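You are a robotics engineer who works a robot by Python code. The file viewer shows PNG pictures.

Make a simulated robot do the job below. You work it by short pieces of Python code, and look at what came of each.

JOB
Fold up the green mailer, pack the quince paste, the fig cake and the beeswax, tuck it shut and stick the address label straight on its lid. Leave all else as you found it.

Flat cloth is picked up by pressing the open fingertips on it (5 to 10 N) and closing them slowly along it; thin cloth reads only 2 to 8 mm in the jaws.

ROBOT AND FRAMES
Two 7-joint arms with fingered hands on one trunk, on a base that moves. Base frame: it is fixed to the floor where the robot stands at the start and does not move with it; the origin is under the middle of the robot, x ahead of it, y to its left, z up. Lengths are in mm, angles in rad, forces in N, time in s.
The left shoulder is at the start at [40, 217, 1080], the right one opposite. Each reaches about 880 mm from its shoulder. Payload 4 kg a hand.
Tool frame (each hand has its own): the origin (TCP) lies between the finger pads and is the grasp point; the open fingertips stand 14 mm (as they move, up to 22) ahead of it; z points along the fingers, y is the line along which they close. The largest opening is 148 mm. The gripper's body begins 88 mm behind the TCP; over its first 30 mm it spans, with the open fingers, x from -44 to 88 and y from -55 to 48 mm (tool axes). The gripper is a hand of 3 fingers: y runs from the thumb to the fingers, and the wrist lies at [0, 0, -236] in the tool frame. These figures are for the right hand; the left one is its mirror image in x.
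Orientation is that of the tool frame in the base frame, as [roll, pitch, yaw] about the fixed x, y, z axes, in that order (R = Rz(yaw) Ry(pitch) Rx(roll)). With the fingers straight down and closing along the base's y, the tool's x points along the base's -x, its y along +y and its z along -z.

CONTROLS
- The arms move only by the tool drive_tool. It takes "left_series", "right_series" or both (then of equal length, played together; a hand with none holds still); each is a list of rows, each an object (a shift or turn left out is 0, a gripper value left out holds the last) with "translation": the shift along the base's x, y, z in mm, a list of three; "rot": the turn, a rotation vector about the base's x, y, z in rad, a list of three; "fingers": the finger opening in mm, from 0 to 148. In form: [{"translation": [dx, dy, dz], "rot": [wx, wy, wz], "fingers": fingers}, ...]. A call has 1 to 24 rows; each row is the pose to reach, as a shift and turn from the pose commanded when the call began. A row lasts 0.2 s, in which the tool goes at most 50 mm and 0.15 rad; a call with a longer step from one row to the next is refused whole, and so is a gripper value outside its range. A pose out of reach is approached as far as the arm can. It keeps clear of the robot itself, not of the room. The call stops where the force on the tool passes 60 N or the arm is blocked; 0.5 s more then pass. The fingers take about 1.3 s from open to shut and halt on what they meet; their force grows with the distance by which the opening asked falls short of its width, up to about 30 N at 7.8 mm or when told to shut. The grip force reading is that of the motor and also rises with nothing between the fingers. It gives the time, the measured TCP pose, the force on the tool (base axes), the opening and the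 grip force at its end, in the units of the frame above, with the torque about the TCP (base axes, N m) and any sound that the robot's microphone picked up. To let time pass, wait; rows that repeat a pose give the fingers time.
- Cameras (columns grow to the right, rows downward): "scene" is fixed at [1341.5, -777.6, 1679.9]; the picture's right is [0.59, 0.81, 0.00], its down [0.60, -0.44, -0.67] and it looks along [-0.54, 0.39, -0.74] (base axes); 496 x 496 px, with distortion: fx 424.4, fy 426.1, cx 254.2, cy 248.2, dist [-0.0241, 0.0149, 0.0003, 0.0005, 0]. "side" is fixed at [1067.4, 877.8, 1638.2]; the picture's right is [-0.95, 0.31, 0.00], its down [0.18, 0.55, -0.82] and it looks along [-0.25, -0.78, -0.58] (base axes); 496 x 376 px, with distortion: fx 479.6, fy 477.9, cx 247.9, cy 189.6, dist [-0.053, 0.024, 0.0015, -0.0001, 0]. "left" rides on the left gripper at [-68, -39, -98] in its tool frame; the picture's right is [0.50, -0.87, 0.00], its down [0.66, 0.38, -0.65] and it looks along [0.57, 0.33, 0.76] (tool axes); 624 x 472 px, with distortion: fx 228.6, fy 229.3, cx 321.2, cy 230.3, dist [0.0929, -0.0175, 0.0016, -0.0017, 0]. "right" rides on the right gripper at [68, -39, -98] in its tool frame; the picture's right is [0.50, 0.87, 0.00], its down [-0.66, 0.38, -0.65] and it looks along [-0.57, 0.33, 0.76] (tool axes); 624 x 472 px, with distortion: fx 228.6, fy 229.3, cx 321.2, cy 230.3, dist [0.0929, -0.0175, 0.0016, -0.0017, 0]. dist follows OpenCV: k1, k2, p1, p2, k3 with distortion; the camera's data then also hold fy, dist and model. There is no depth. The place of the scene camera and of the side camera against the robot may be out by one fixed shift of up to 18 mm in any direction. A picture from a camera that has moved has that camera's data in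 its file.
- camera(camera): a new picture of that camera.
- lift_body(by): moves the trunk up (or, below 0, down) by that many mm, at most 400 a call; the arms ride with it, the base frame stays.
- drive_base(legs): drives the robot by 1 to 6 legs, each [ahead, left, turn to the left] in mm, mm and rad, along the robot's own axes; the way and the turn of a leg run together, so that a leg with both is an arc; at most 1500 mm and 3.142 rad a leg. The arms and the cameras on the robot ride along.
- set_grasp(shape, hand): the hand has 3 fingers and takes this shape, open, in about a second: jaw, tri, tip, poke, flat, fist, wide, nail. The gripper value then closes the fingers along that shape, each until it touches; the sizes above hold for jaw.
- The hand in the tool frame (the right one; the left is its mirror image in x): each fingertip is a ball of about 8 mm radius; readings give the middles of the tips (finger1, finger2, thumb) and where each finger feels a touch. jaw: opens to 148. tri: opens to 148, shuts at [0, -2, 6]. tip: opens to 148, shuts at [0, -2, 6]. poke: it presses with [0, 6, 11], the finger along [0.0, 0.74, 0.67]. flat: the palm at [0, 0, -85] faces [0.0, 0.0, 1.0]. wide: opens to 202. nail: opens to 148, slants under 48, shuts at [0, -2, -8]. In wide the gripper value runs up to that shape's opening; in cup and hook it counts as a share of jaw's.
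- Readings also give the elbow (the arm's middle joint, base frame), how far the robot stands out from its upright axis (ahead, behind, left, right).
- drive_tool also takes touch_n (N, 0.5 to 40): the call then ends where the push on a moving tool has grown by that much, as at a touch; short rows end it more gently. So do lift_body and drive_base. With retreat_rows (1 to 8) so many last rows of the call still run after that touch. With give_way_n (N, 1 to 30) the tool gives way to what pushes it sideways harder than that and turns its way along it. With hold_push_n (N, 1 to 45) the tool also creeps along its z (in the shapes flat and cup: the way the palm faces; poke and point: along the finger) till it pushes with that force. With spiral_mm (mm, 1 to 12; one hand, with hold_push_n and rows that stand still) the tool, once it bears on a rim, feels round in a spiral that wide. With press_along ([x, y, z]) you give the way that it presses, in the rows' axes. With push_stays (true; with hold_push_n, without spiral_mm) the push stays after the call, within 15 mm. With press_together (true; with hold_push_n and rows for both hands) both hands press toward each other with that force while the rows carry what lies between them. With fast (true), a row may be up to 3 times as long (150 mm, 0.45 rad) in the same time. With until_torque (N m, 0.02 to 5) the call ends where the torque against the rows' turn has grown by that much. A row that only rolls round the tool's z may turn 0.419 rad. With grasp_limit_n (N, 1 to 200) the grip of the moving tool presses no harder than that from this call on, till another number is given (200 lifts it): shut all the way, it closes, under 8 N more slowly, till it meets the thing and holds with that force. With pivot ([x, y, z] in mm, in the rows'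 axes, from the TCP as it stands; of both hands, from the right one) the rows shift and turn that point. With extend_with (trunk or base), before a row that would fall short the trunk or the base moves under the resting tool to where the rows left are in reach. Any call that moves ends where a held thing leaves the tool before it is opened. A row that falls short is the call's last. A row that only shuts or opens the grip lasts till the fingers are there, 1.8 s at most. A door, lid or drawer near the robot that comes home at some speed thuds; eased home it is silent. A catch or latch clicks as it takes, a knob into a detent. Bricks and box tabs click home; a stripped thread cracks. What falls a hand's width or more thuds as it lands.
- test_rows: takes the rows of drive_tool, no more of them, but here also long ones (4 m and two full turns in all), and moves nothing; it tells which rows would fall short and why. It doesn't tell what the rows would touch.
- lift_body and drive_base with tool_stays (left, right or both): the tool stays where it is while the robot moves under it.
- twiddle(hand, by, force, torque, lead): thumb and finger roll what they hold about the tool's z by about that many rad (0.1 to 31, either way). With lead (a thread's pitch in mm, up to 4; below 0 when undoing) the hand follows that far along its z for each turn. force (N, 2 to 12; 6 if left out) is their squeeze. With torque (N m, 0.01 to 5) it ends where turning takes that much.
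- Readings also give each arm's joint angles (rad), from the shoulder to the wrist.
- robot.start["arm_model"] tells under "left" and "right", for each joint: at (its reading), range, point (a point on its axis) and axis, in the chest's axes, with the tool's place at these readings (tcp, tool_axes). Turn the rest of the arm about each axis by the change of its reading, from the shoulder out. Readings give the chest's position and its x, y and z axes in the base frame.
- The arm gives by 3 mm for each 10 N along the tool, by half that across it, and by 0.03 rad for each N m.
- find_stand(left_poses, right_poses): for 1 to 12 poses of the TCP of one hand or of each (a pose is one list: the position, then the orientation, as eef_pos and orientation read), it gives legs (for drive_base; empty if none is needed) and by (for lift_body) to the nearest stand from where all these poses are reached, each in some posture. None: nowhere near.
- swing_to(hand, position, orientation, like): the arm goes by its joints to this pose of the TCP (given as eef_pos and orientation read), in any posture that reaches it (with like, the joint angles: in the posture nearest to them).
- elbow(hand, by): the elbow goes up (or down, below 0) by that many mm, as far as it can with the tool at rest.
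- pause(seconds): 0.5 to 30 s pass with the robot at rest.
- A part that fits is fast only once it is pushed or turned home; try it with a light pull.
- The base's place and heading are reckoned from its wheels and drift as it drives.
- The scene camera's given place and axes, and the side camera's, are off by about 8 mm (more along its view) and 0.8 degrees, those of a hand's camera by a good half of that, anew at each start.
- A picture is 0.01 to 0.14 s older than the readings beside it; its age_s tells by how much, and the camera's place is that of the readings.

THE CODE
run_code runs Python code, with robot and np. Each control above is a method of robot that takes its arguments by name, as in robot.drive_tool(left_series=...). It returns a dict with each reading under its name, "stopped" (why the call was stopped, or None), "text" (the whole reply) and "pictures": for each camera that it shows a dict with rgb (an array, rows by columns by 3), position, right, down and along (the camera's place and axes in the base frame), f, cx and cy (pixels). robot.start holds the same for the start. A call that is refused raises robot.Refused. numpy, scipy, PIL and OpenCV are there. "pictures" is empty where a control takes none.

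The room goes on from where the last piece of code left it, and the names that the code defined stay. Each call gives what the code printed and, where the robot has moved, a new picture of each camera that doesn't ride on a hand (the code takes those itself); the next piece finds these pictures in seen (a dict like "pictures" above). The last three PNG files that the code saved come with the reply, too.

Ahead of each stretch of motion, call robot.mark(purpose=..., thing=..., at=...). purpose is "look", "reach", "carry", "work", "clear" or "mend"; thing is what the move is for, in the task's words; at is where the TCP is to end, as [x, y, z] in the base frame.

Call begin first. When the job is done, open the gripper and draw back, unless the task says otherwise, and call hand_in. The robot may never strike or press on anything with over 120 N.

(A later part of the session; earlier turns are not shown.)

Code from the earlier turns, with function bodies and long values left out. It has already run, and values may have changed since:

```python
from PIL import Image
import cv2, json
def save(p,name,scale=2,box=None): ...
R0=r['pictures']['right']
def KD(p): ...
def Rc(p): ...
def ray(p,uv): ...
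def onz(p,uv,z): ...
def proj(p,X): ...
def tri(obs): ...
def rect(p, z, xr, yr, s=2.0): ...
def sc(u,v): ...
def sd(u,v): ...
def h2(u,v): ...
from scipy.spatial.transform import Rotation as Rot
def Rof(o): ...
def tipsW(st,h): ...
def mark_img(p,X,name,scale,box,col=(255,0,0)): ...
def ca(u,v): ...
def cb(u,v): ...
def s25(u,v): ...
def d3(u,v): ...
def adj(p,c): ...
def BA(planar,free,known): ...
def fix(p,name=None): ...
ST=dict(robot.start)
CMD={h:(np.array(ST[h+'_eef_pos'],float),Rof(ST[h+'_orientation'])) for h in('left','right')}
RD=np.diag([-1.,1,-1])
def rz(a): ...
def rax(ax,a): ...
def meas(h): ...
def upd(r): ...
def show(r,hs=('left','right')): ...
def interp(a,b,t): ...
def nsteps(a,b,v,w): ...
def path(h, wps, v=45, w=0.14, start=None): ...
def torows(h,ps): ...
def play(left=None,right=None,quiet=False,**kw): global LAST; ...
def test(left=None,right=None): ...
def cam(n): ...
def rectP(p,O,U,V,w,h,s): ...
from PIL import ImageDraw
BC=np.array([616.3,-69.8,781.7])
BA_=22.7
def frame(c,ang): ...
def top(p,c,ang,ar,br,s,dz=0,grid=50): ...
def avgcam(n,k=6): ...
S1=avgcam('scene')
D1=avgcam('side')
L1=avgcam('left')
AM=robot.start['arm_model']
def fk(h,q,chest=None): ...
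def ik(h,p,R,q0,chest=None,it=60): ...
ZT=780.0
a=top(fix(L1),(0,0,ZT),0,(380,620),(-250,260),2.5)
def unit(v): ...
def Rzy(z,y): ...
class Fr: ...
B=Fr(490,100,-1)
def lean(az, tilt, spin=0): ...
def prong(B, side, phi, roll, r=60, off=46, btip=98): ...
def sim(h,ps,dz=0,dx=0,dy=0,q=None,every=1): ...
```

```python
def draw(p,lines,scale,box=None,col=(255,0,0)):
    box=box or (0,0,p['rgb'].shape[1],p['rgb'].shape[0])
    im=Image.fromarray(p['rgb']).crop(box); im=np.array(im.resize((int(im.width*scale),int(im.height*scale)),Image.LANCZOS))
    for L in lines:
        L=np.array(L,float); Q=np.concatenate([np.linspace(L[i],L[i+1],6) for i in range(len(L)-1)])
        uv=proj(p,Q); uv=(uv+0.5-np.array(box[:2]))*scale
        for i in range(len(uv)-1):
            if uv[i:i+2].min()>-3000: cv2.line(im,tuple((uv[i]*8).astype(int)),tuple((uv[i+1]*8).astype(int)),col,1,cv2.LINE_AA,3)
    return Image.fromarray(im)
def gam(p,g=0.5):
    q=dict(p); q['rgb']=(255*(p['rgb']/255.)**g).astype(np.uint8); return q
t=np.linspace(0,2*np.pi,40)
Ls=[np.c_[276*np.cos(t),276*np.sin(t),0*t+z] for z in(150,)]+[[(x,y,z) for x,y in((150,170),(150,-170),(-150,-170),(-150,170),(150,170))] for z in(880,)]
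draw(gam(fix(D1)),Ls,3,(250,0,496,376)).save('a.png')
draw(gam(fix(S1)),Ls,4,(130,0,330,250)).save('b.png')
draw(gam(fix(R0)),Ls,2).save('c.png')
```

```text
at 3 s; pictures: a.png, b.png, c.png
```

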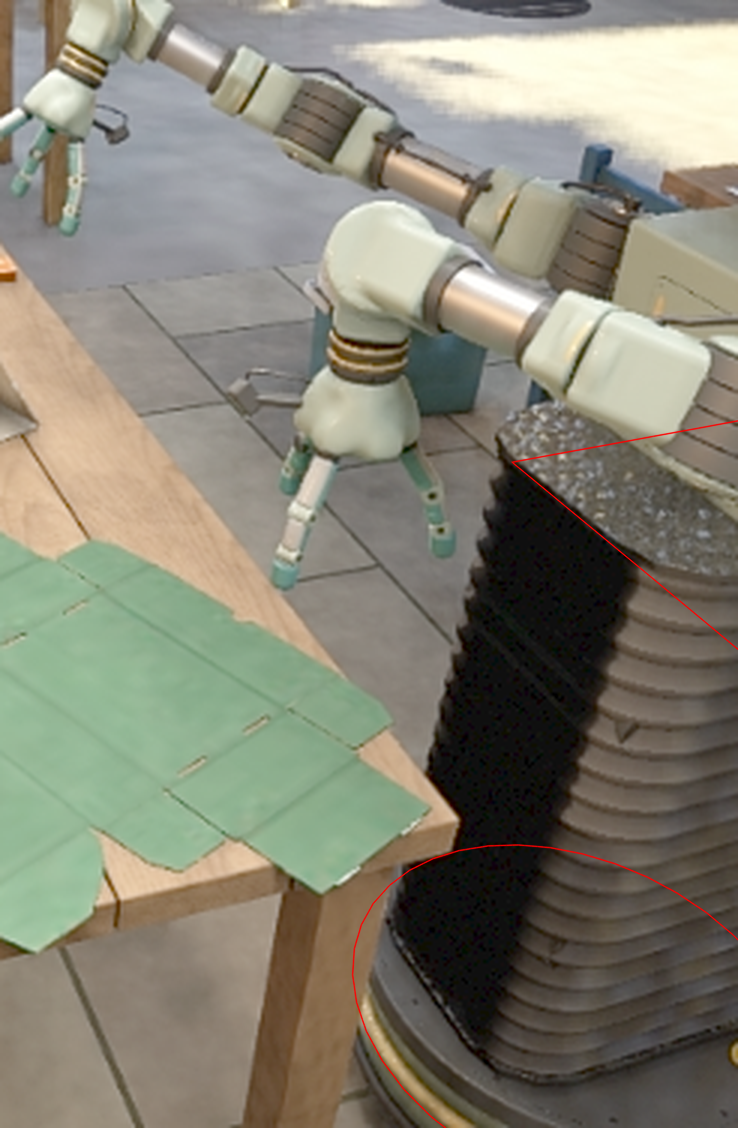

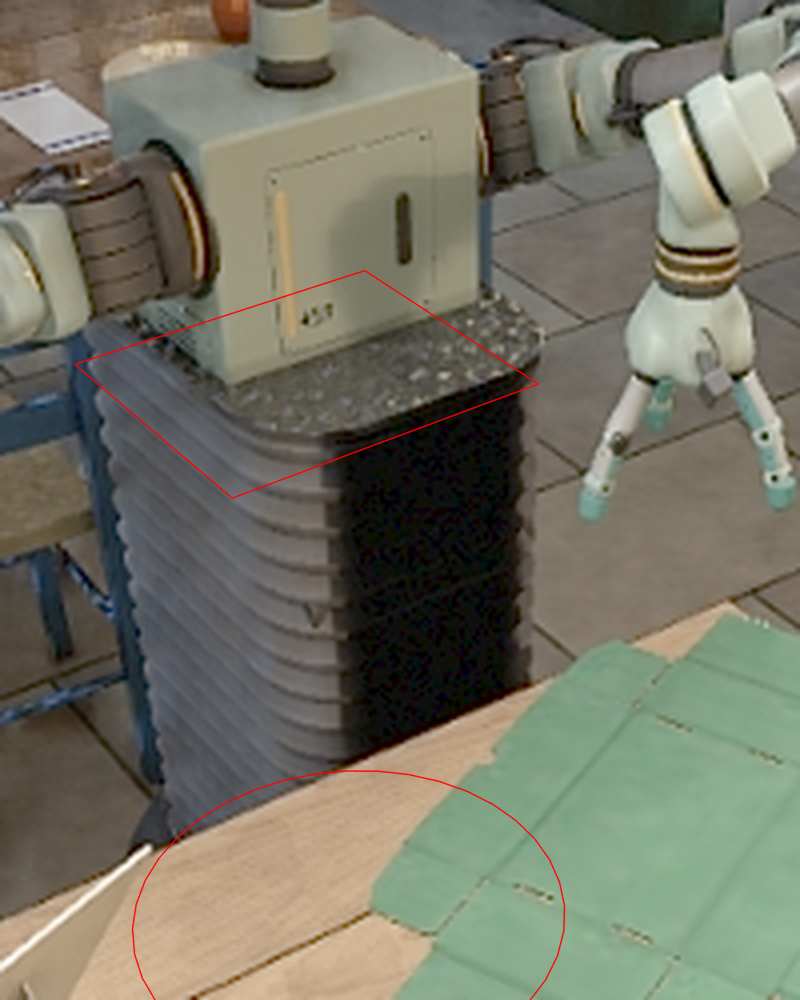

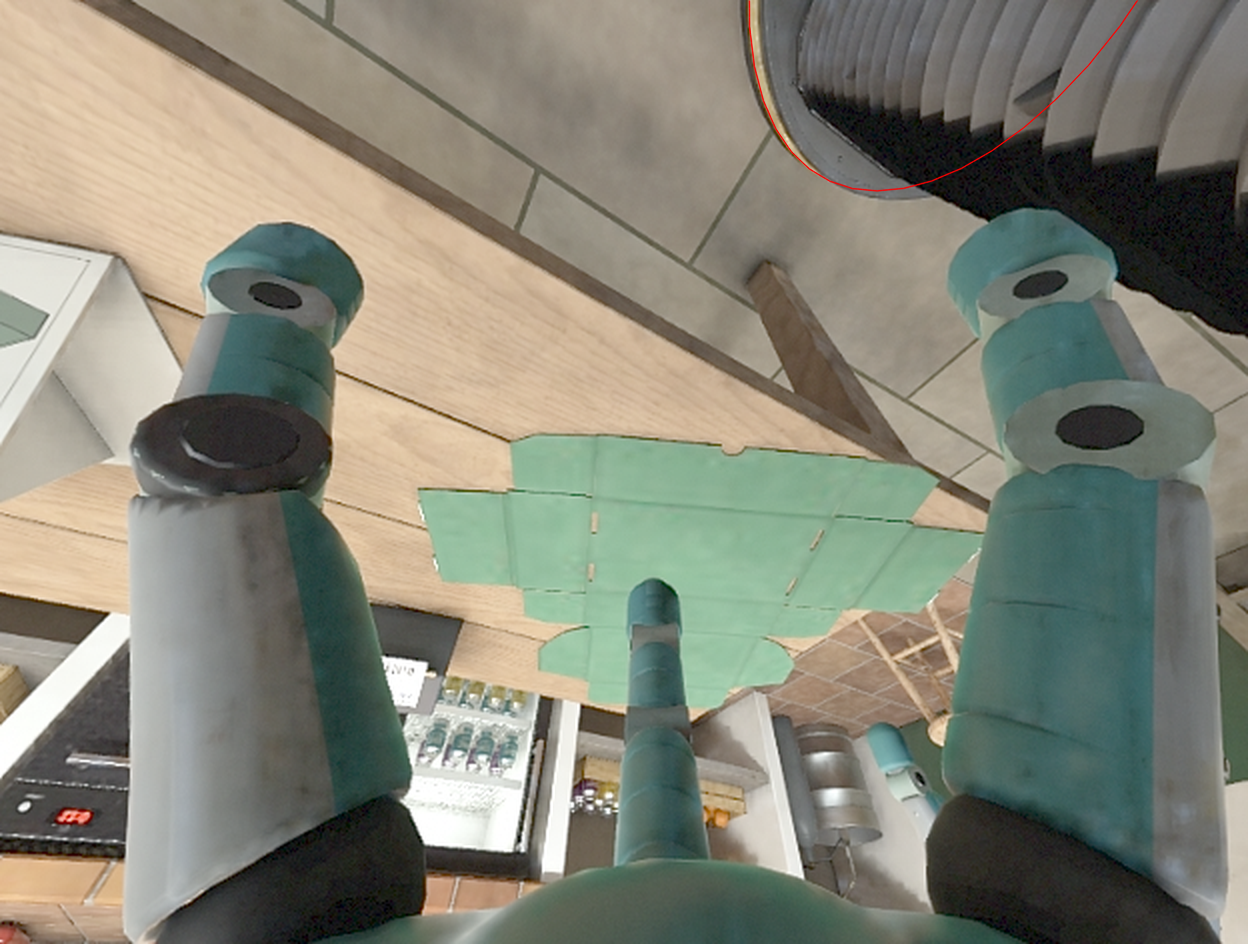

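```python
print(tri([(fix(S1),(130+330/4,432/4)),(fix(D1),(250+497/3,440/3))]), tri([(fix(S1),(130+520/4,365/4)),(fix(D1),(250+625/3,560/3))]))
def chest_at(x,y,hd,dz): return (np.array([x,y,1076+dz])+rz(hd)@[10,0,0],rz(hd))
def simw(h,wps,ch,q,start,verbose=True):
    cur=start; worst=0; Q=[]
    for w_ in wps:
        ps=path(h,[w_],start=cur); cur=ps[-1][:2]; e=0
        for p,R,f in ps:
            q,e1,er=ik(h,p,R,q,ch); e=max(e,e1,er*200)
        worst=max(worst,e); Q.append(q)
        if verbose: print(np.round(w_[0]),q.round(2),round(e,1),'elbow',fk(h,q,ch)[2][3].round())
    return worst,np.array(Q)
B=Fr(474,100,-1)
wl=[((560,260,900),lean(90,45,60)),(B.p(140,240,-20),prong(B,1,0,120)[1])]+[prong(B,1,f,120-f*0.96) for f in(-10,30,60,90,125)]+[(B.p(80,240,130),prong(B,1,0,40)[1]),(B.p(-140,240,60),prong(B,1,0,120)[1])]+[prong(B,-1,f,120+f*.96) for f in(-10,30,60,90,125)]
wr=[(B.p(10,-20,80),lean(-135,50)),(B.p(10,-20,12),lean(-135,50)),(B.p(20,-20,12),lean(-90,40)),(B.p(-60,-250,120),lean(-120,50)),(B.p(-120,-300,-20),lean(-135,85)),(B.p(-68,-250,-20),lean(-135,85)),(B.p(-30,-200,90),lean(-110,60)),(B.p(0,-120,45),lean(-90,0,60))]
for stand in[(50,130,0,-100),(60,100,0,-100),(40,150,-10,-100),(40,150,-10,-50),(60,130,-10,-100),(40,150,-10,-150)]:
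    ch=chest_at(*stand)
    a=simw('left',wl,ch,ST['left_joint angles'],(np.array([520,200,900.]),RD),False)
    b=simw('right',wr,ch,robot.start['right_joint angles'],(np.array([420,-150,950.]),RD),False)
    print(stand,round(a[0],1),round(b[0],1),'L elbow min',a[1][:,3].min().round(2),a[1][:,3].max().round(2),'q6',np.abs(a[1][:,5]).max().round(2),'R',b[1][:,3].max().round(2),np.abs(b[1][:,5]).max().round(2))
ch=chest_at(40,150,-10,-100)
simw('left',wl,ch,ST['left_joint angles'],(np.array([520,200,900.]),RD)); simw('right',wr,ch,robot.start['right_joint angles'],(np.array([420,-150,950.]),RD));
```

```text
(array([ 225.007, -107.34 ,  952.826]), [np.float64(1.2285346935799393), np.float64(1.2285346935799528)]) (array([227.799,  93.038, 947.557]), [np.float64(5.352723675681246), np.float64(5.352723675681467)])
(50, 130, 0, -100) 0.2 7.3 L elbow min 0.84 2.37 q6 1.82 R 2.48 2.23
(60, 100, 0, -100) 0.2 57.3 L elbow min 0.81 2.35 q6 1.91 R 2.48 1.83
(40, 150, -10, -100) 0.2 0.2 L elbow min 1.07 2.45 q6 1.63 R 2.36 2.17
(40, 150, -10, -50) 0.2 0.2 L elbow min 0.9 2.35 q6 1.74 R 2.37 2.04
(60, 130, -10, -100) 0.2 0.2 L elbow min 1.13 2.48 q6 1.63 R 2.42 2.18
(40, 150, -10, -150) 8.9 0.1 L elbow min 1.18 2.48 q6 1.56 R 2.36 2.27
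[560 260 900] [ 1.55  1.06 -1.26  1.8  -1.46  1.46 -0.03] 0.0 elbow [377. 620. 983.]
[618. 338. 761.] [ 0.92  0.97 -1.17  1.07 -0.66  1.63 -0.27] 0.0 elbow [359. 606. 849.]
[607. 219. 725.] [ 0.88  0.84 -1.2   1.26 -0.55  1.24  0.01] 0.0 elbow [374. 570. 816.]
[631. 218. 771.] [ 0.91  0.82 -1.07  1.24 -0.68  1.27 -0.5 ] 0.2 elbow [384. 564. 824.]
[626. 218. 810.] [ 0.9   0.85 -0.96  1.35 -0.75  1.23 -0.85] 0.1 elbow [378. 574. 829.]
[602. 219. 841.] [ 0.84  0.9  -0.84  1.52 -0.81  1.15 -1.19] 0.1 elbow [363. 591. 829.]
[559. 220. 857.] [ 0.7   0.96 -0.69  1.73 -0.86  1.06 -1.63] 0.1 elbow [335. 611. 820.]
[558. 339. 911.] [ 0.79  1.21 -0.73  1.6  -0.68  1.36 -1.14] 0.0 elbow [299. 666. 889.]
[338. 342. 841.] [ 0.3   1.78 -1.06  2.25 -0.06  1.13 -0.68] 0.0 elbow [ 185.  714. 1028.]
[345. 223. 725.] [ 0.28  1.26 -1.09  2.2  -0.22  0.64 -0.59] 0.0 elbow [233. 682. 848.]
[321. 224. 771.] [ 0.41  1.37 -1.22  2.38 -0.04  0.54 -0.01] 0.0 elbow [232. 695. 889.]
[326. 224. 810.] [ 0.59  1.43 -1.29  2.45  0.02  0.51  0.56] 0.0 elbow [235. 700. 915.]
[350. 223. 841.] [ 0.8   1.44 -1.36  2.45  0.    0.51  1.23] 0.0 elbow [243. 700. 928.]
[393. 222. 857.] [ 1.02  1.4  -1.45  2.34 -0.05  0.56  1.96] 0.0 elbow [263. 692. 931.]
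[484.  80. 861.] [ 1.15  0.52 -0.9   2.36 -2.63  1.75  2.45] 0.1 elbow [ 324. -281.  861.]
[484.  80. 793.] [ 0.97  0.55 -0.96  2.36 -2.75  1.63  2.43] 0.0 elbow [ 293. -284.  810.]
[494.  80. 793.] [ 1.12  0.46 -0.92  1.83 -2.07  1.77  2.08] 0.0 elbow [ 332. -262.  849.]
[ 410. -149.  901.] [ 0.82  1.17 -0.33  2.15 -1.68  1.6   1.81] 0.1 elbow [ 118. -420.  897.]
[ 349. -198.  761.] [-0.44  0.71  0.5   2.11 -1.34  1.17  0.86] 0.2 elbow [ -83. -300.  723.]
[ 402. -149.  761.] [-0.25  0.71  0.26  2.15 -1.49  1.    1.08] 0.0 elbow [ -33. -303.  706.]
[441. -99. 871.] [ 0.74  1.   -0.38  2.05 -1.62  1.49  1.79] 0.2 elbow [ 155. -394.  844.]
[472. -20. 826.] [ 1.65  0.48 -1.4   1.87 -2.19  2.17  1.  ] 0.0 elbow [ 354. -268. 1010.]
at 3 s; pictures: none, as the robot has not moved
```

```python
B0=Fr(616.3,-69.8,22.7)
pL=B0.p(-10,30,14+16)
RL=rz(12)@RD
pl=path('left',[(pL+[-15,10,70],RL,116,22),(pL,RL,116,20)])
pr=path('right',[((400,-260,960),lean(-125,42,80),0)],v=40)
print(len(pl),len(pr))
r=test(left=pl+[pl[-1]]*max(0,len(pr)-len(pl)),right=pr+[pr[-1]]*max(0,len(pl)-len(pr)))
if 'would fall short' not in r['text']:
    robot.mark(purpose='reach',thing='green mailer',at=pL.tolist())
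    r=play(left=pl,right=pr); print(r['text'])
    L2=cam('left'); R2=cam('right'); save(L2,'a.png',1.6); save(R2,'b.png',1.6)
```

```text
12 13
every row is in reach
left fingertips at the last pose, as now bent (base frame): [[654.0, 10.0, 807.0], [516.0, -20.0, 807.0], [611.0, -125.0, 807.0]]
right fingertips at the last pose, as now bent (base frame): [[362.0, -301.0, 902.0], [367.0, -189.0, 988.0], [478.0, -277.0, 980.0]]
t 6.8 stopped: None
  left pos [593.4, -44.4, 814.2] ori [3.138, 0.004, -2.927] F [0.2, 0.4, 0.4] T [-0.02, 0.02, 0.04] w 113.6 g 0.0
  right pos [396.7, -255.7, 960.7] ori [-2.783, 0.657, -1.62] F [-0.6, 0.8, -0.5] T [0.03, -0.01, -0.01] w 54.4 g 0.0
time_s: 6.8
left_eef_pos: [593.4, -44.4, 814.2]
left_orientation: [3.138, 0.004, -2.927]
left_wrist_force: [0.2, 0.4, 0.4]
left_ft_torque: [-0.02, 0.02, 0.04]
left_width: 113.6
left_grip_force: 0.0
left_shape: jaw
left_fingertips: [[-57.4, 33.4, 6.2], [58.1, 33.2, 6.4], [0.2, -66.3, 6.4]]
left_joint angles: [1.602, -0.066, -1.791, 0.894, -1.929, 1.696, -0.929]
left_elbow: [403.4, 164.4, 1088.8]
right_eef_pos: [396.7, -255.7, 960.7]
right_orientation: [-2.783, 0.657, -1.62]
right_wrist_force: [-0.6, 0.8, -0.5]
right_ft_torque: [0.03, -0.01, -0.01]
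right_width: 54.4
right_grip_force: 0.0
right_shape: jaw
right_fingertips: [[28.7, 16.6, 6.1], [-28.5, 16.8, 6.0], [0.3, -38.0, 5.9]]
right_joint angles: [1.342, 1.457, -1.105, 2.34, -1.695, 1.204, 0.719]
right_elbow: [110.2, -575.0, 1080.6]
left joints allow a turn about the tool's z of: [1.92, -4.189]
right joints allow a turn about the tool's z of: [2.269, -3.665]
trunk travel left (down, up): [-250.0, 256.0]
robot x, y, heading: [-2.9, 1.4, -0.003]
stands out: [695.0, 276.0, 276.0, 649.0]
chest position: [5.4, -1.9, 1083.3]
chest axes: [[1.0, 0.0, -0.004], [0.0, 1.0, 0.0021], [0.004, -0.0021, 1.0]]
at 7 s; pictures: scene, side, a.png, b.png
```

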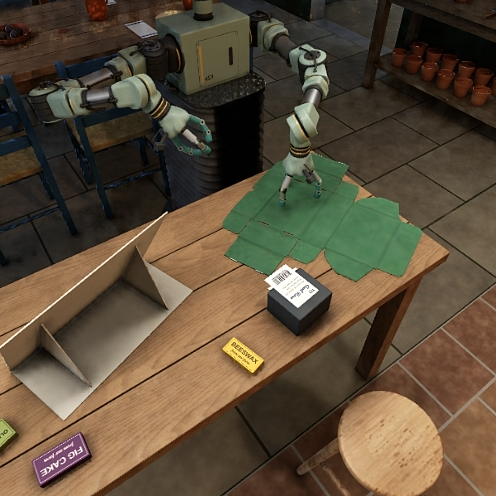

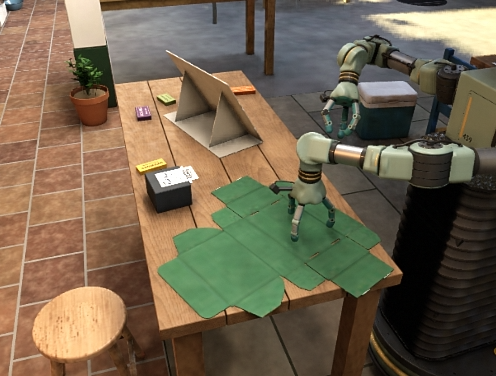

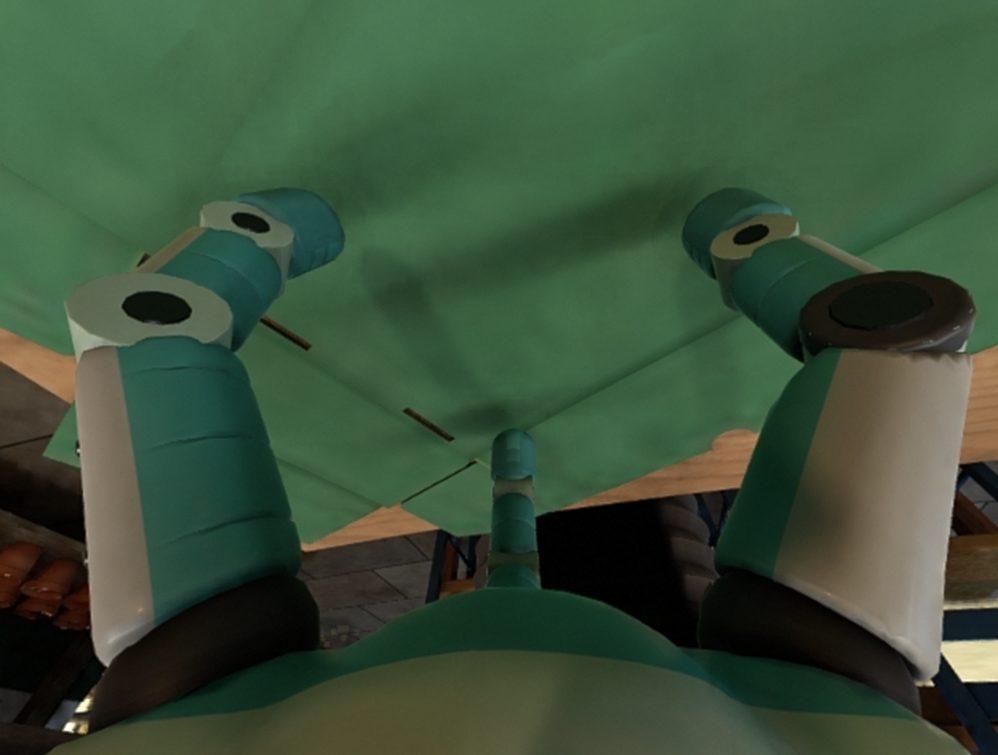

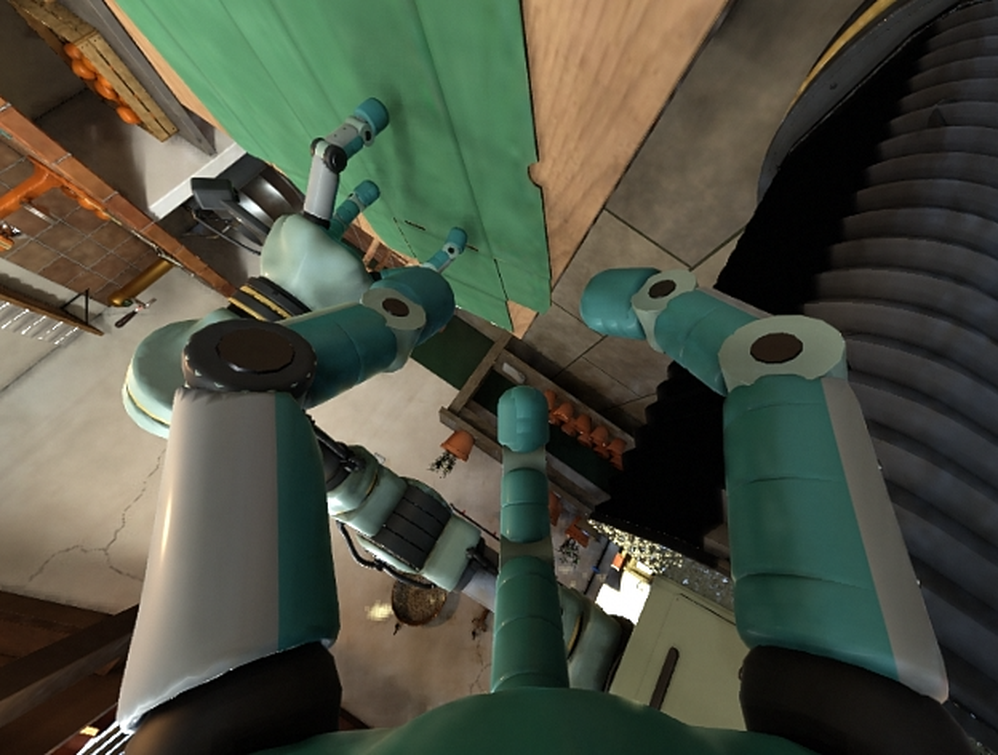

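```python
robot.mark(purpose='reach',thing='green mailer',at=[595,-46,795])
def still(h,n,f=None): return [(CMD[h][0],CMD[h][1],f)]*n
r=play(left=still('left',8),hold_push_n=8); print(r['text'])
```

```text
t 9.6 stopped: None
  left pos [591.5, -45.4, 796.1] ori [3.135, 0.002, -2.926] F [0.7, -1.5, 8.5] T [0.14, 0.19, 0.03] w 114.8 g 0.1
  > left_touch: [[-61.2, 32.9, 13.9], [60.5, 32.6, 13.6], [1.2, -71.6, 13.5]]
time_s: 9.6
left_eef_pos: [591.5, -45.4, 796.1]
left_orientation: [3.135, 0.002, -2.926]
left_wrist_force: [0.7, -1.5, 8.5]
left_mean force: [0.64, -0.08, 3.58]
left_ft_torque: [0.14, 0.19, 0.03]
left_width: 114.8
left_grip_force: 0.1
left_shape: jaw
left_fingertips: [[-57.4, 33.4, 6.2], [58.1, 33.2, 6.4], [0.2, -66.3, 6.4]]
left_touch: [[-61.2, 32.9, 13.9], [60.5, 32.6, 13.6], [1.2, -71.6, 13.5]]
left_joint angles: [1.573, -0.08, -1.801, 0.862, -1.932, 1.677, -0.934]
left_elbow: [400.2, 156.8, 1079.7]
right_eef_pos: [396.6, -255.7, 960.7]
right_orientation: [-2.783, 0.657, -1.62]
right_wrist_force: [0.8, 0.4, 0.0]
right_mean force: [0.17, 0.09, -0.12]
right_ft_torque: [-0.03, -0.05, 0.03]
right_width: 0.0
right_grip_force: 30.0
right_shape: jaw
right_fingertips: [[5.4, 2.3, 5.7], [-5.2, 2.9, 5.8], [-0.3, -5.5, 5.5]]
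right_joint angles: [1.342, 1.456, -1.107, 2.339, -1.696, 1.206, 0.719]
right_elbow: [109.8, -575.8, 1082.6]
left joints allow a turn about the tool's z of: [2.094, -4.189]
trunk travel left (down, up): [-254.0, 251.0]
robot x, y, heading: [-2.9, 1.4, -0.003]
stands out: [696.0, 276.0, 276.0, 649.0]
chest position: [3.4, -3.3, 1083.1]
chest axes: [[1.0, 0.0, -0.0033], [0.0, 1.0, 0.0023], [0.0033, -0.0023, 1.0]]
at 10 s; pictures: scene, side
```

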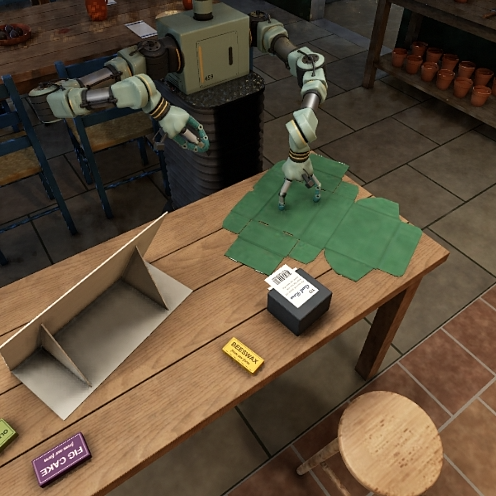

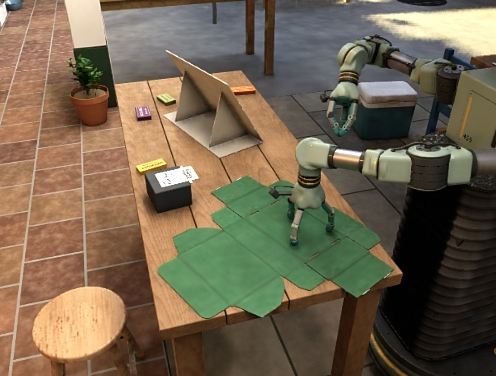

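```python
ZT=780.7
B0=Fr(616.3,-69.8,22.7); B=Fr(474,100,-1)
p0,R0m=meas('left'); loc=B0.loc(p0)
p1=B.p(*loc); R1=B.R@B0.R.T@RL
def ease(a,b,n,f=None):
    return [(*interp(a,b,(lambda t:t*t*(3-2*t)*0.6+0.4*t)(i/n)),f) for i in range(1,n+1)]
robot.mark(purpose='work',thing='green mailer',at=p1.tolist())
r=play(left=ease(CMD['left'],(p1,R1),15),hold_push_n=7)
S2=avgcam('scene',3); D2=avgcam('side',3)
a=top(fix(S2),B.c,B.ang,(-200,420),(-320,320),1.2); b=top(fix(D2),B.c,B.ang,(-200,420),(-320,320),1.2)
Image.fromarray(np.c_[np.array(a).transpose(0,2,1),np.array(b).transpose(0,2,1)].transpose(0,2,1)).save('a.png')
```

```text
t 13.2 stopped: None
  left pos [465.0, 131.7, 795.4] ori [-3.137, 0.013, 2.93] F [2.1, -1.3, 7.1] T [-0.09, -0.28, -0.06] w 116.1 g 0.1
  > left_touch: [[-60.5, 37.1, 13.8], -, [3.7, -70.5, 14.3]]
at 13 s; pictures: scene, side, a.png
```

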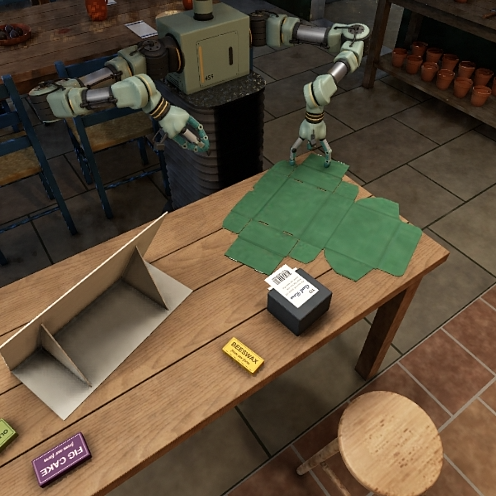

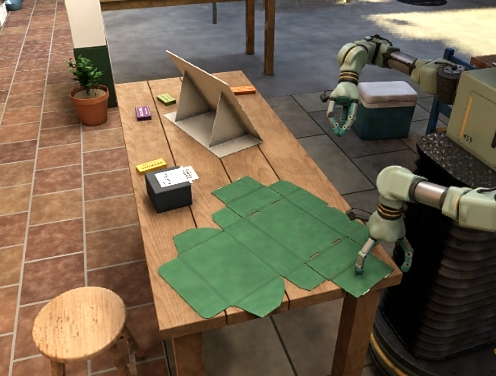

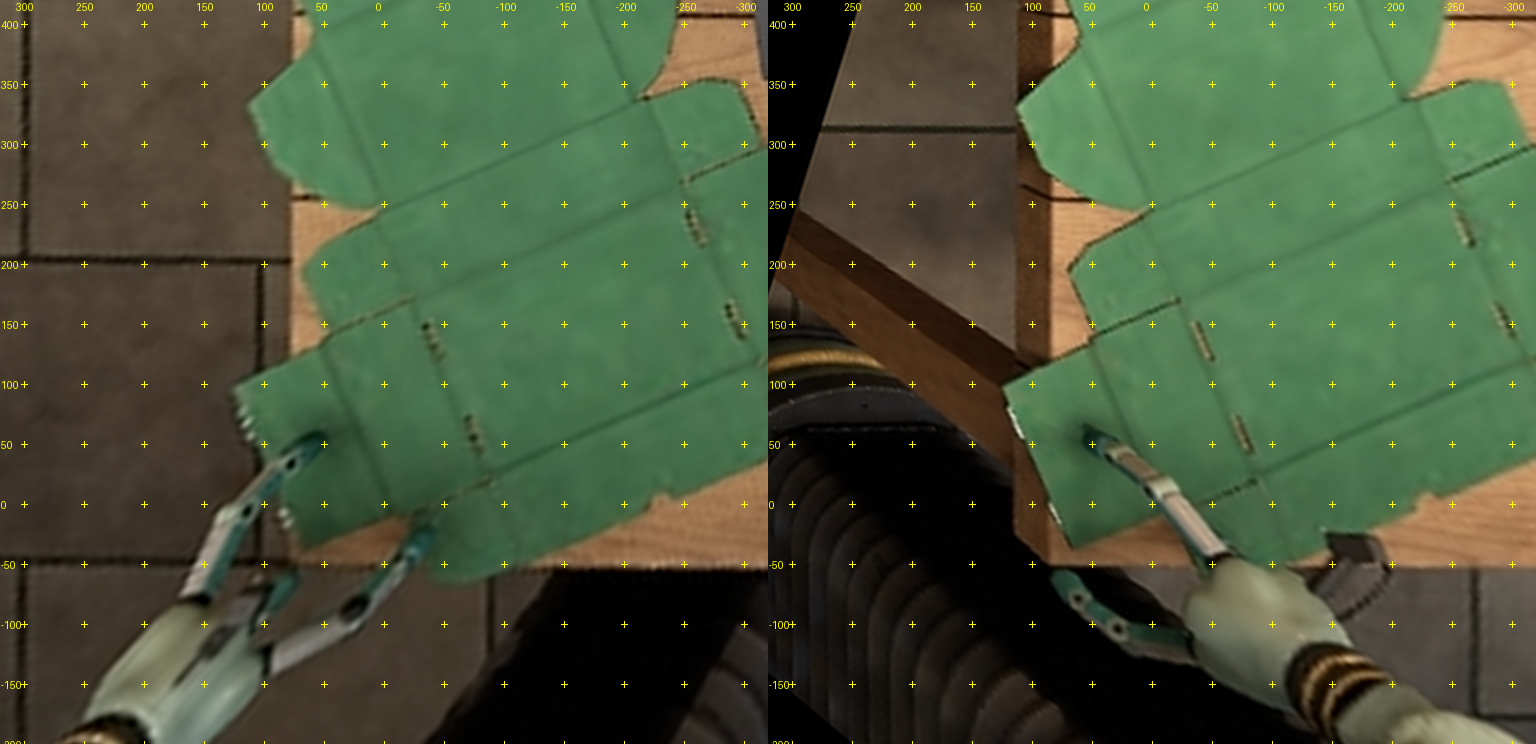

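```python
def side_by(*ims):
    h=max(i.height for i in ims); o=Image.new('RGB',(sum(i.width for i in ims),h)); x=0
    for i in ims: o.paste(i,(x,0)); x+=i.width
    return o
a=np.array(top(fix(S1),B0.c,B0.ang,(-200,420),(-320,320),1.5,grid=0)).astype(float); b=np.array(top(fix(S2),B0.c,B0.ang,(-200,420),(-320,320),1.5,grid=0)).astype(float)
Image.fromarray(np.clip(128+2*(b-a),0,255).astype(np.uint8)).save('a.png')
L3=avgcam('left',3); save(L3,'b.png',2)
R3=avgcam('right',3); save(R3,'c.png',2)
print(LAST['text'])
```

```text
time_s: 13.2
left_eef_pos: [465.0, 131.7, 795.4]
left_orientation: [-3.137, 0.013, 2.93]
left_wrist_force: [2.1, -1.3, 7.1]
left_ft_torque: [-0.09, -0.28, -0.06]
left_width: 116.1
left_grip_force: 0.1
left_shape: jaw
left_fingertips: [[-57.1, 34.8, 5.9], [58.1, 33.2, 6.4], [0.2, -66.3, 6.4]]
left_touch: [[-60.5, 37.1, 13.8], -, [3.7, -70.5, 14.3]]
left_joint angles: [1.663, 0.567, -1.869, 1.901, -2.044, 1.545, -0.911]
left_elbow: [362.8, 388.1, 1106.5]
right_eef_pos: [396.8, -255.7, 960.8]
right_orientation: [-2.783, 0.657, -1.62]
right_wrist_force: [-0.2, 0.4, 0.4]
right_ft_torque: [0.0, -0.01, -0.01]
right_width: 0.0
right_grip_force: 29.7
right_shape: jaw
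right_fingertips: [[5.4, 2.3, 5.7], [-5.2, 2.9, 5.8], [-0.3, -5.5, 5.5]]
right_joint angles: [1.34, 1.457, -1.107, 2.337, -1.693, 1.204, 0.714]
right_elbow: [107.6, -576.8, 1082.0]
left joints allow a turn about the tool's z of: [2.094, -4.538]
trunk travel left (down, up): [-254.0, 251.0]
robot x, y, heading: [-2.9, 1.4, -0.003]
stands out: [547.0, 276.0, 457.0, 648.0]
chest position: [2.9, -2.0, 1083.3]
chest axes: [[1.0, 0.0, -0.0033], [0.0, 1.0, 0.0015], [0.0033, -0.0015, 1.0]]
at 13 s; pictures: a.png, b.png, c.png
```

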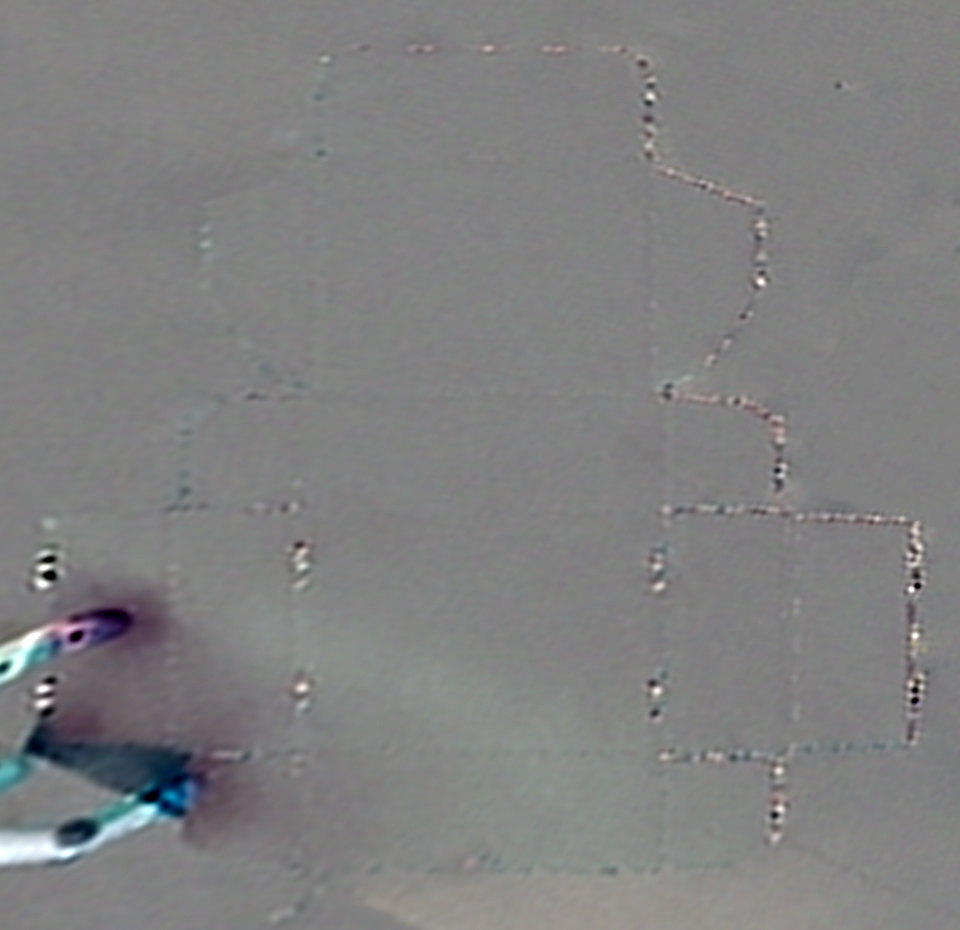

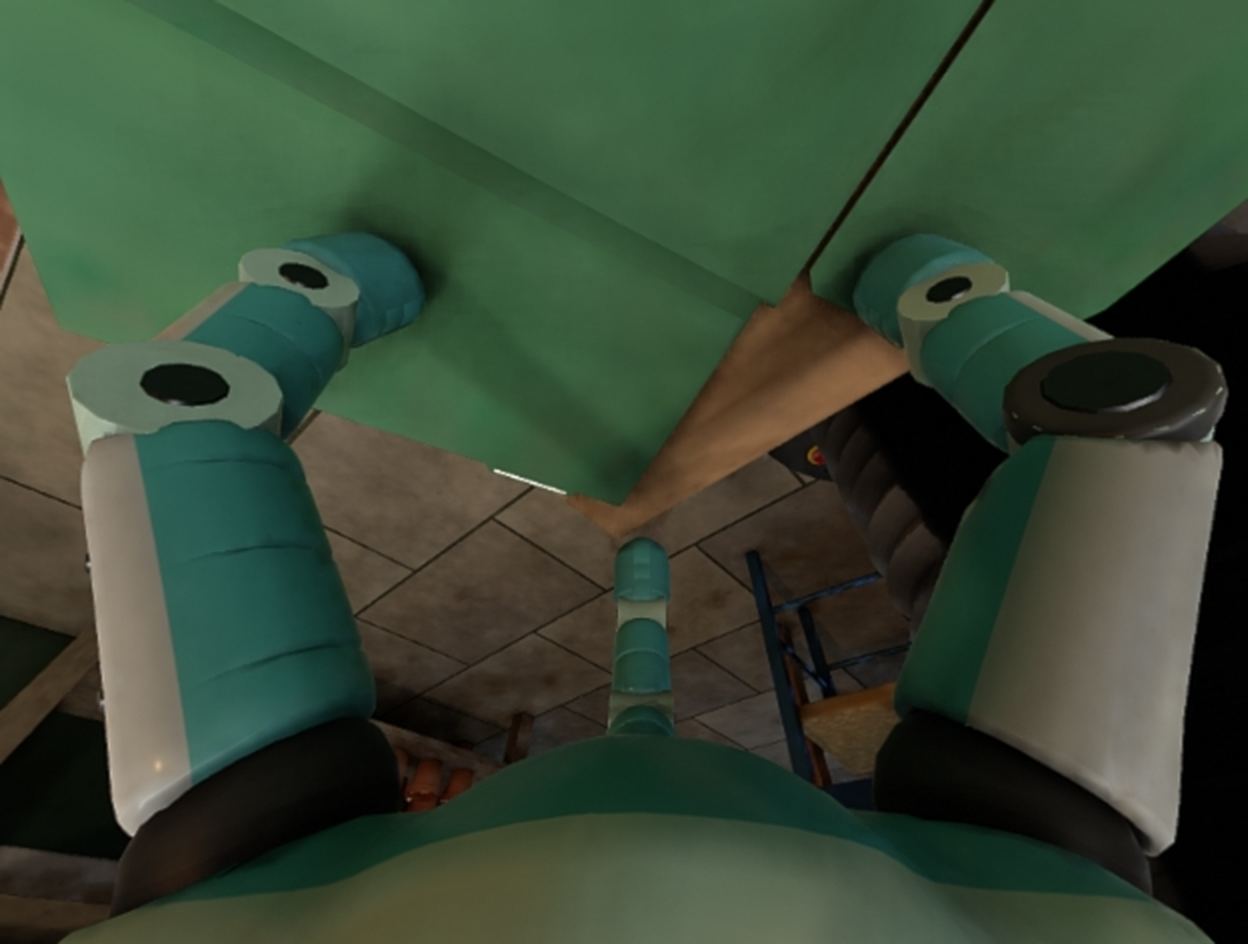

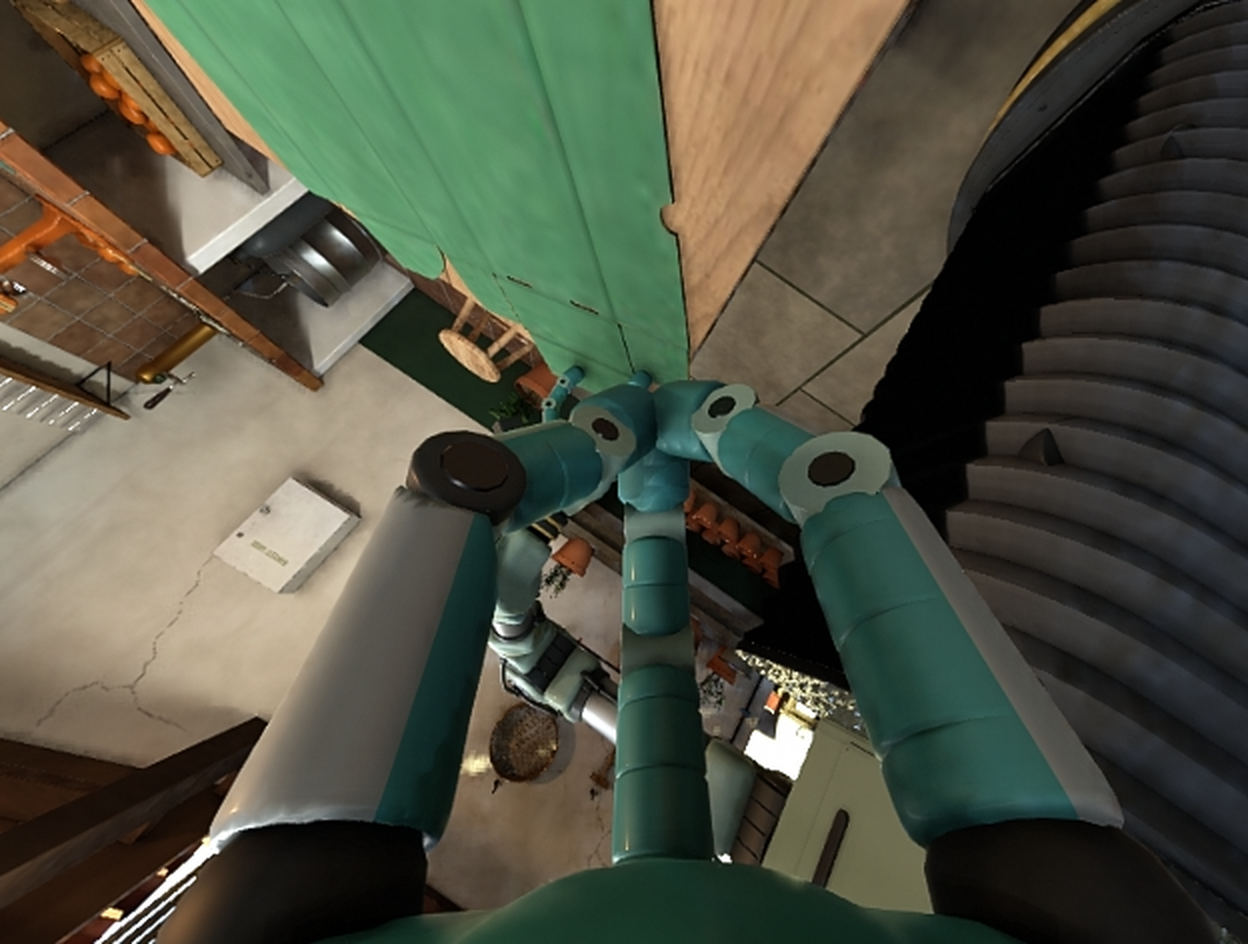

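```python
B0=Fr(616.1,-69.5,22.7)
c=B0.p(0,150); B=Fr(c[0],c[1],22.7); print(B.c)
RP=rz(8)@rax([1,0,0],-90)@RD
pp=B0.p(60,272,2)-RP[:,2]*4; print(pp)
wl=[((470,170,850),lean(90,20)),(pp+[-10,60,100],RP),(pp,RP),(pp+B.c-B0.c,RP),(B.p(140,300,-20),prong(B,1,0,120)[1])]+[prong(B,1,f,120-f*0.96) for f in(-10,30,60,90,125)]+[(B.p(80,240,130),prong(B,1,0,40)[1]),(B.p(-140,240,60),prong(B,1,0,120)[1])]+[prong(B,-1,f,120+f*.96) for f in(-10,30,60,90,125)]
wr=[(B.p(10,-20,80),lean(-135+22,50,100)),(B.p(10,-20,12),lean(-135+22,50,100)),(B.p(20,-20,12),lean(-90+22,40,100))]
for dz in(-60,-110,-160):
    ch=chest_at(-3,0,0,dz); print(dz)
    simw('left',wl,ch,ST['left_joint angles'],CMD['left']); simw('right',wr,ch,ST['right_joint angles'],CMD['right']);
```

```text
[558.214  68.881 781.7  ]
[565.929 208.546 783.7  ]
-60
[470 170 850] [ 1.74  0.85 -1.64  1.89 -1.71  1.54 -1.02] 0.1 elbow [ 302.  473. 1061.]
[556. 269. 884.] [ 1.09  0.99 -1.18  1.15 -0.66  1.56 -2.15] 0.0 elbow [247. 508. 923.]
[566. 209. 784.] [ 0.95  0.82 -1.2   1.05 -0.64  1.48 -2.3 ] 0.0 elbow [268. 466. 870.]
[508. 347. 784.] [ 0.92  0.99 -1.22  0.86 -0.77  1.95 -2.58] 0.1 elbow [227. 508. 890.]
[572. 400. 762.] [ 1.04  0.79 -1.54  0.29 -0.56  2.13 -0.67] 0.1 elbow [282. 457. 877.]
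[632. 231. 726.] [ 1.01  0.7  -1.47  0.74 -0.28  1.4  -0.24] 0.1 elbow [297. 430. 860.]
[654. 240. 772.] [ 1.06  0.7  -1.37  0.72 -0.41  1.41 -0.78] 0.2 elbow [306. 431. 877.]
[650. 238. 811.] [ 1.06  0.78 -1.27  0.91 -0.46  1.28 -1.13] 0.0 elbow [291. 456. 890.]
[628. 229. 842.] [ 1.01  0.88 -1.15  1.16 -0.5   1.11 -1.48] 0.0 elbow [265. 482. 893.]
[588. 213. 857.] [ 0.88  0.97 -1.    1.44 -0.55  0.94 -1.91] 0.0 elbow [230. 504. 885.]
[539. 321. 912.] [ 0.99  1.23 -1.11  1.43 -0.43  1.19 -1.33] 0.0 elbow [172. 554. 948.]
[336. 236. 842.] [ 0.65  1.6  -1.37  2.19  0.19  0.83 -0.68] 0.0 elbow [  59.  584. 1004.]
[391. 130. 726.] [ 0.57  1.13 -1.38  1.98  0.3   0.57 -0.99] 0.0 elbow [147. 535. 866.]
[369. 121. 772.] [ 0.7   1.21 -1.5   2.18  0.56  0.47 -0.5 ] 0.0 elbow [146. 549. 899.]
[373. 123. 811.] [ 0.9   1.26 -1.62  2.26  0.69  0.44 -0.02] 0.0 elbow [151. 557. 929.]
[395. 132. 842.] [ 1.16  1.28 -1.78  2.25  0.7   0.45  0.59] 0.0 elbow [161. 560. 958.]
[435. 148. 857.] [ 1.43  1.24 -2.    2.13  0.63  0.55  1.3 ] 0.0 elbow [183. 555. 985.]
[575.  54. 862.] [ 1.35  0.46 -1.25  1.7  -2.06  1.1   0.72] 0.1 elbow [ 376. -352.  952.]
[575.  54. 794.] [ 1.22  0.46 -1.28  1.68 -2.11  1.    0.7 ] 0.0 elbow [ 365. -352.  911.]
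[584.  58. 794.] [ 1.45  0.13 -1.43  0.82 -1.57  1.66 -0.06] 0.1 elbow [ 406. -234.  978.]
-110
[470 170 850] [ 1.85  0.84 -1.63  1.85 -1.66  1.64 -1.06] 0.0 elbow [ 299.  469. 1038.]
[556. 269. 884.] [ 1.18  1.02 -1.18  1.21 -0.64  1.52 -2.03] 0.0 elbow [244. 515. 895.]
[566. 209. 784.] [ 1.02  0.89 -1.2   1.18 -0.61  1.4  -2.17] 0.0 elbow [263. 483. 844.]
[508. 347. 784.] [ 0.98  1.07 -1.2   1.01 -0.72  1.85 -2.44] 0.1 elbow [214. 526. 865.]
[572. 400. 762.] [ 1.13  0.98 -1.57  0.68 -0.41  1.83 -0.47] 0.0 elbow [249. 505. 870.]
[632. 231. 726.] [ 1.11  0.81 -1.56  0.95 -0.17  1.26 -0.16] 0.0 elbow [290. 460. 846.]
[654. 240. 772.] [ 1.15  0.79 -1.44  0.9  -0.32  1.28 -0.68] 0.2 elbow [298. 457. 859.]
[650. 238. 811.] [ 1.16  0.85 -1.33  1.04 -0.39  1.19 -1.04] 0.2 elbow [286. 474. 870.]
[628. 229. 842.] [ 1.13  0.94 -1.22  1.25 -0.45  1.05 -1.38] 0.0 elbow [264. 495. 874.]
[588. 213. 857.] [ 1.01  1.02 -1.07  1.51 -0.51  0.89 -1.81] 0.0 elbow [232. 515. 866.]
[539. 321. 912.] [ 1.15  1.27 -1.19  1.47 -0.42  1.17 -1.22] 0.0 elbow [170. 559. 922.]
[336. 236. 842.] [ 0.88  1.68 -1.45  2.27  0.16  0.78 -0.49] 0.0 elbow [ 38. 584. 975.]
[391. 130. 726.] [ 0.74  1.21 -1.48  2.12  0.46  0.49 -1.02] 0.0 elbow [152. 548. 852.]
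[369. 121. 772.] [ 0.88  1.28 -1.58  2.3   0.72  0.4  -0.52] 0.0 elbow [146. 559. 881.]
[373. 123. 811.] [ 1.1   1.32 -1.7   2.36  0.82  0.36  0.01] 0.0 elbow [147. 564. 909.]
[395. 132. 842.] [ 1.38  1.33 -1.87  2.33  0.77  0.37  0.68] 0.1 elbow [155. 565. 936.]
[435. 148. 857.] [ 1.67  1.28 -2.12  2.2   0.67  0.49  1.41] 0.0 elbow [174. 560. 965.]
[575.  54. 862.] [ 1.43  0.45 -1.21  1.69 -2.02  1.19  0.71] 0.0 elbow [ 382. -349.  930.]
[575.  54. 794.] [ 1.3   0.46 -1.24  1.7  -2.09  1.09  0.71] 0.0 elbow [ 373. -352.  888.]
[584.  58. 794.] [ 1.52  0.14 -1.4   0.83 -1.58  1.74 -0.03] 0.1 elbow [ 408. -235.  955.]
-160
[470 170 850] [ 1.95  0.81 -1.62  1.78 -1.61  1.74 -1.11] 0.0 elbow [ 297.  462. 1016.]
[556. 269. 884.] [ 1.27  1.04 -1.18  1.25 -0.65  1.5  -1.92] 0.0 elbow [245. 519. 867.]
[566. 209. 784.] [ 1.09  0.93 -1.19  1.27 -0.6   1.34 -2.05] 0.0 elbow [261. 495. 817.]
[508. 347. 784.] [ 1.05  1.13 -1.19  1.11 -0.69  1.79 -2.31] 0.0 elbow [205. 537. 837.]
[572. 400. 762.] [ 1.23  1.07 -1.57  0.84 -0.39  1.71 -0.33] 0.0 elbow [232. 524. 850.]
[632. 231. 726.] [ 1.2   0.88 -1.57  1.1  -0.15  1.16 -0.05] 0.0 elbow [282. 480. 825.]
[654. 240. 772.] [ 1.24  0.85 -1.44  1.02 -0.32  1.2  -0.56] 0.0 elbow [292. 474. 835.]
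[650. 238. 811.] [ 1.25  0.9  -1.34  1.12 -0.41  1.13 -0.91] 0.2 elbow [283. 485. 844.]
[628. 229. 842.] [ 1.22  0.97 -1.23  1.31 -0.48  1.01 -1.25] 0.0 elbow [263. 502. 847.]
[588. 213. 857.] [ 1.12  1.05 -1.08  1.55 -0.54  0.86 -1.67] 0.0 elbow [234. 521. 840.]
[539. 321. 912.] [ 1.28  1.28 -1.2   1.49 -0.47  1.16 -1.08] 0.0 elbow [171. 560. 889.]
[336. 236. 842.] [ 1.05  1.74 -1.43  2.33  0.09  0.73 -0.24] 0.0 elbow [ 16. 583. 936.]
[391. 130. 726.] [ 0.88  1.27 -1.52  2.23  0.55  0.41 -0.97] 0.1 elbow [149. 558. 831.]
[369. 121. 772.] [ 1.04  1.34 -1.6   2.4   0.83  0.31 -0.46] 0.0 elbow [141. 566. 858.]
[373. 123. 811.] [ 1.29  1.37 -1.72  2.44  0.9   0.27  0.12] 0.1 elbow [140. 570. 883.]
[395. 132. 842.] [ 1.63  1.36 -1.95  2.39  0.78  0.29  0.85] 0.2 elbow [147. 569. 911.]
[435. 148. 857.] [ 1.93  1.29 -2.23  2.25  0.67  0.44  1.57] 0.1 elbow [165. 562. 943.]
[575.  54. 862.] [ 1.5   0.43 -1.16  1.66 -1.99  1.28  0.68] 0.0 elbow [ 386. -342.  908.]
[575.  54. 794.] [ 1.38  0.45 -1.19  1.7  -2.06  1.19  0.7 ] 0.0 elbow [ 380. -348.  864.]
[584.  58. 794.] [ 1.59  0.12 -1.37  0.81 -1.6   1.83 -0.04] 0.1 elbow [ 408. -231.  933.]
at 13 s; pictures: none, as the robot has not moved
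```

```python
RP=rz(5)@rax([1,0,0],-90)@RD
pp=B0.p(60,271,0); pp[2]=780; pp=pp-RP[:,2]*4
pre=pp-RP[:,2]*55
p0,R0m=CMD['left']
pl=path('left',[(p0+[5,10,35],R0m,100),((510,215,880),lean(90,45,-4),60),(pre+[0,0,80],RP,50)])
pr=path('right',[((500,-70,965),lean(-113,50,100),0)],v=22)
n=max(len(pl),len(pr))
r=test(left=pl+[pl[-1]]*(n-len(pl)),right=pr+[pr[-1]]*(n-len(pr)))
if 'would fall short' not in r['text']:
    robot.mark(purpose='mend',thing='green mailer',at=pre.tolist())
    r=play(left=pl,right=pr)
    r=robot.lift_body(by=-80); upd(r); show(r)
    for h in('left','right'): CMD[h]=(CMD[h][0]+[0,0,-80],CMD[h][1])
    print(CMD['left'][0],CMD['right'][0])
    L4=cam('left'); save(L4,'a.png',2)
```

```text
every row is in reach
left fingertips at the last pose, as now bent (base frame): [[616.0, 262.0, 823.0], [503.0, 254.0, 824.0], [560.0, 258.0, 923.0]]
right fingertips at the last pose, as now bent (base frame): [[500.0, -68.0, 958.0], [498.0, -61.0, 964.0], [507.0, -65.0, 966.0]]
t 17.4 stopped: None
  left pos [561.1, 262.1, 858.0] ori [-1.569, -0.006, -3.066] F [0.0, -0.3, -0.1] T [0.0, -0.02, 0.01] w 49.8 g 0.0
  right pos [500.2, -69.3, 965.7] ori [-2.568, 0.697, -1.183] F [0.3, -0.7, -0.1] T [0.02, -0.02, -0.03] w 0.0 g 30.0
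t 19.1 stopped: None
  left pos [560.3, 262.3, 780.4] ori [-1.569, -0.005, -3.063] F [0.2, 0.5, -0.4] T [0.0, 0.01, 0.05] w 49.8 g 0.0
  right pos [498.9, -69.8, 887.6] ori [-2.568, 0.697, -1.183] F [-0.5, -0.3, 0.7] T [0.0, -0.02, -0.02] w 0.0 g 30.1
[561.73  262.438 780.   ] [500. -70. 885.]
at 19 s; pictures: scene, side, a.png
```

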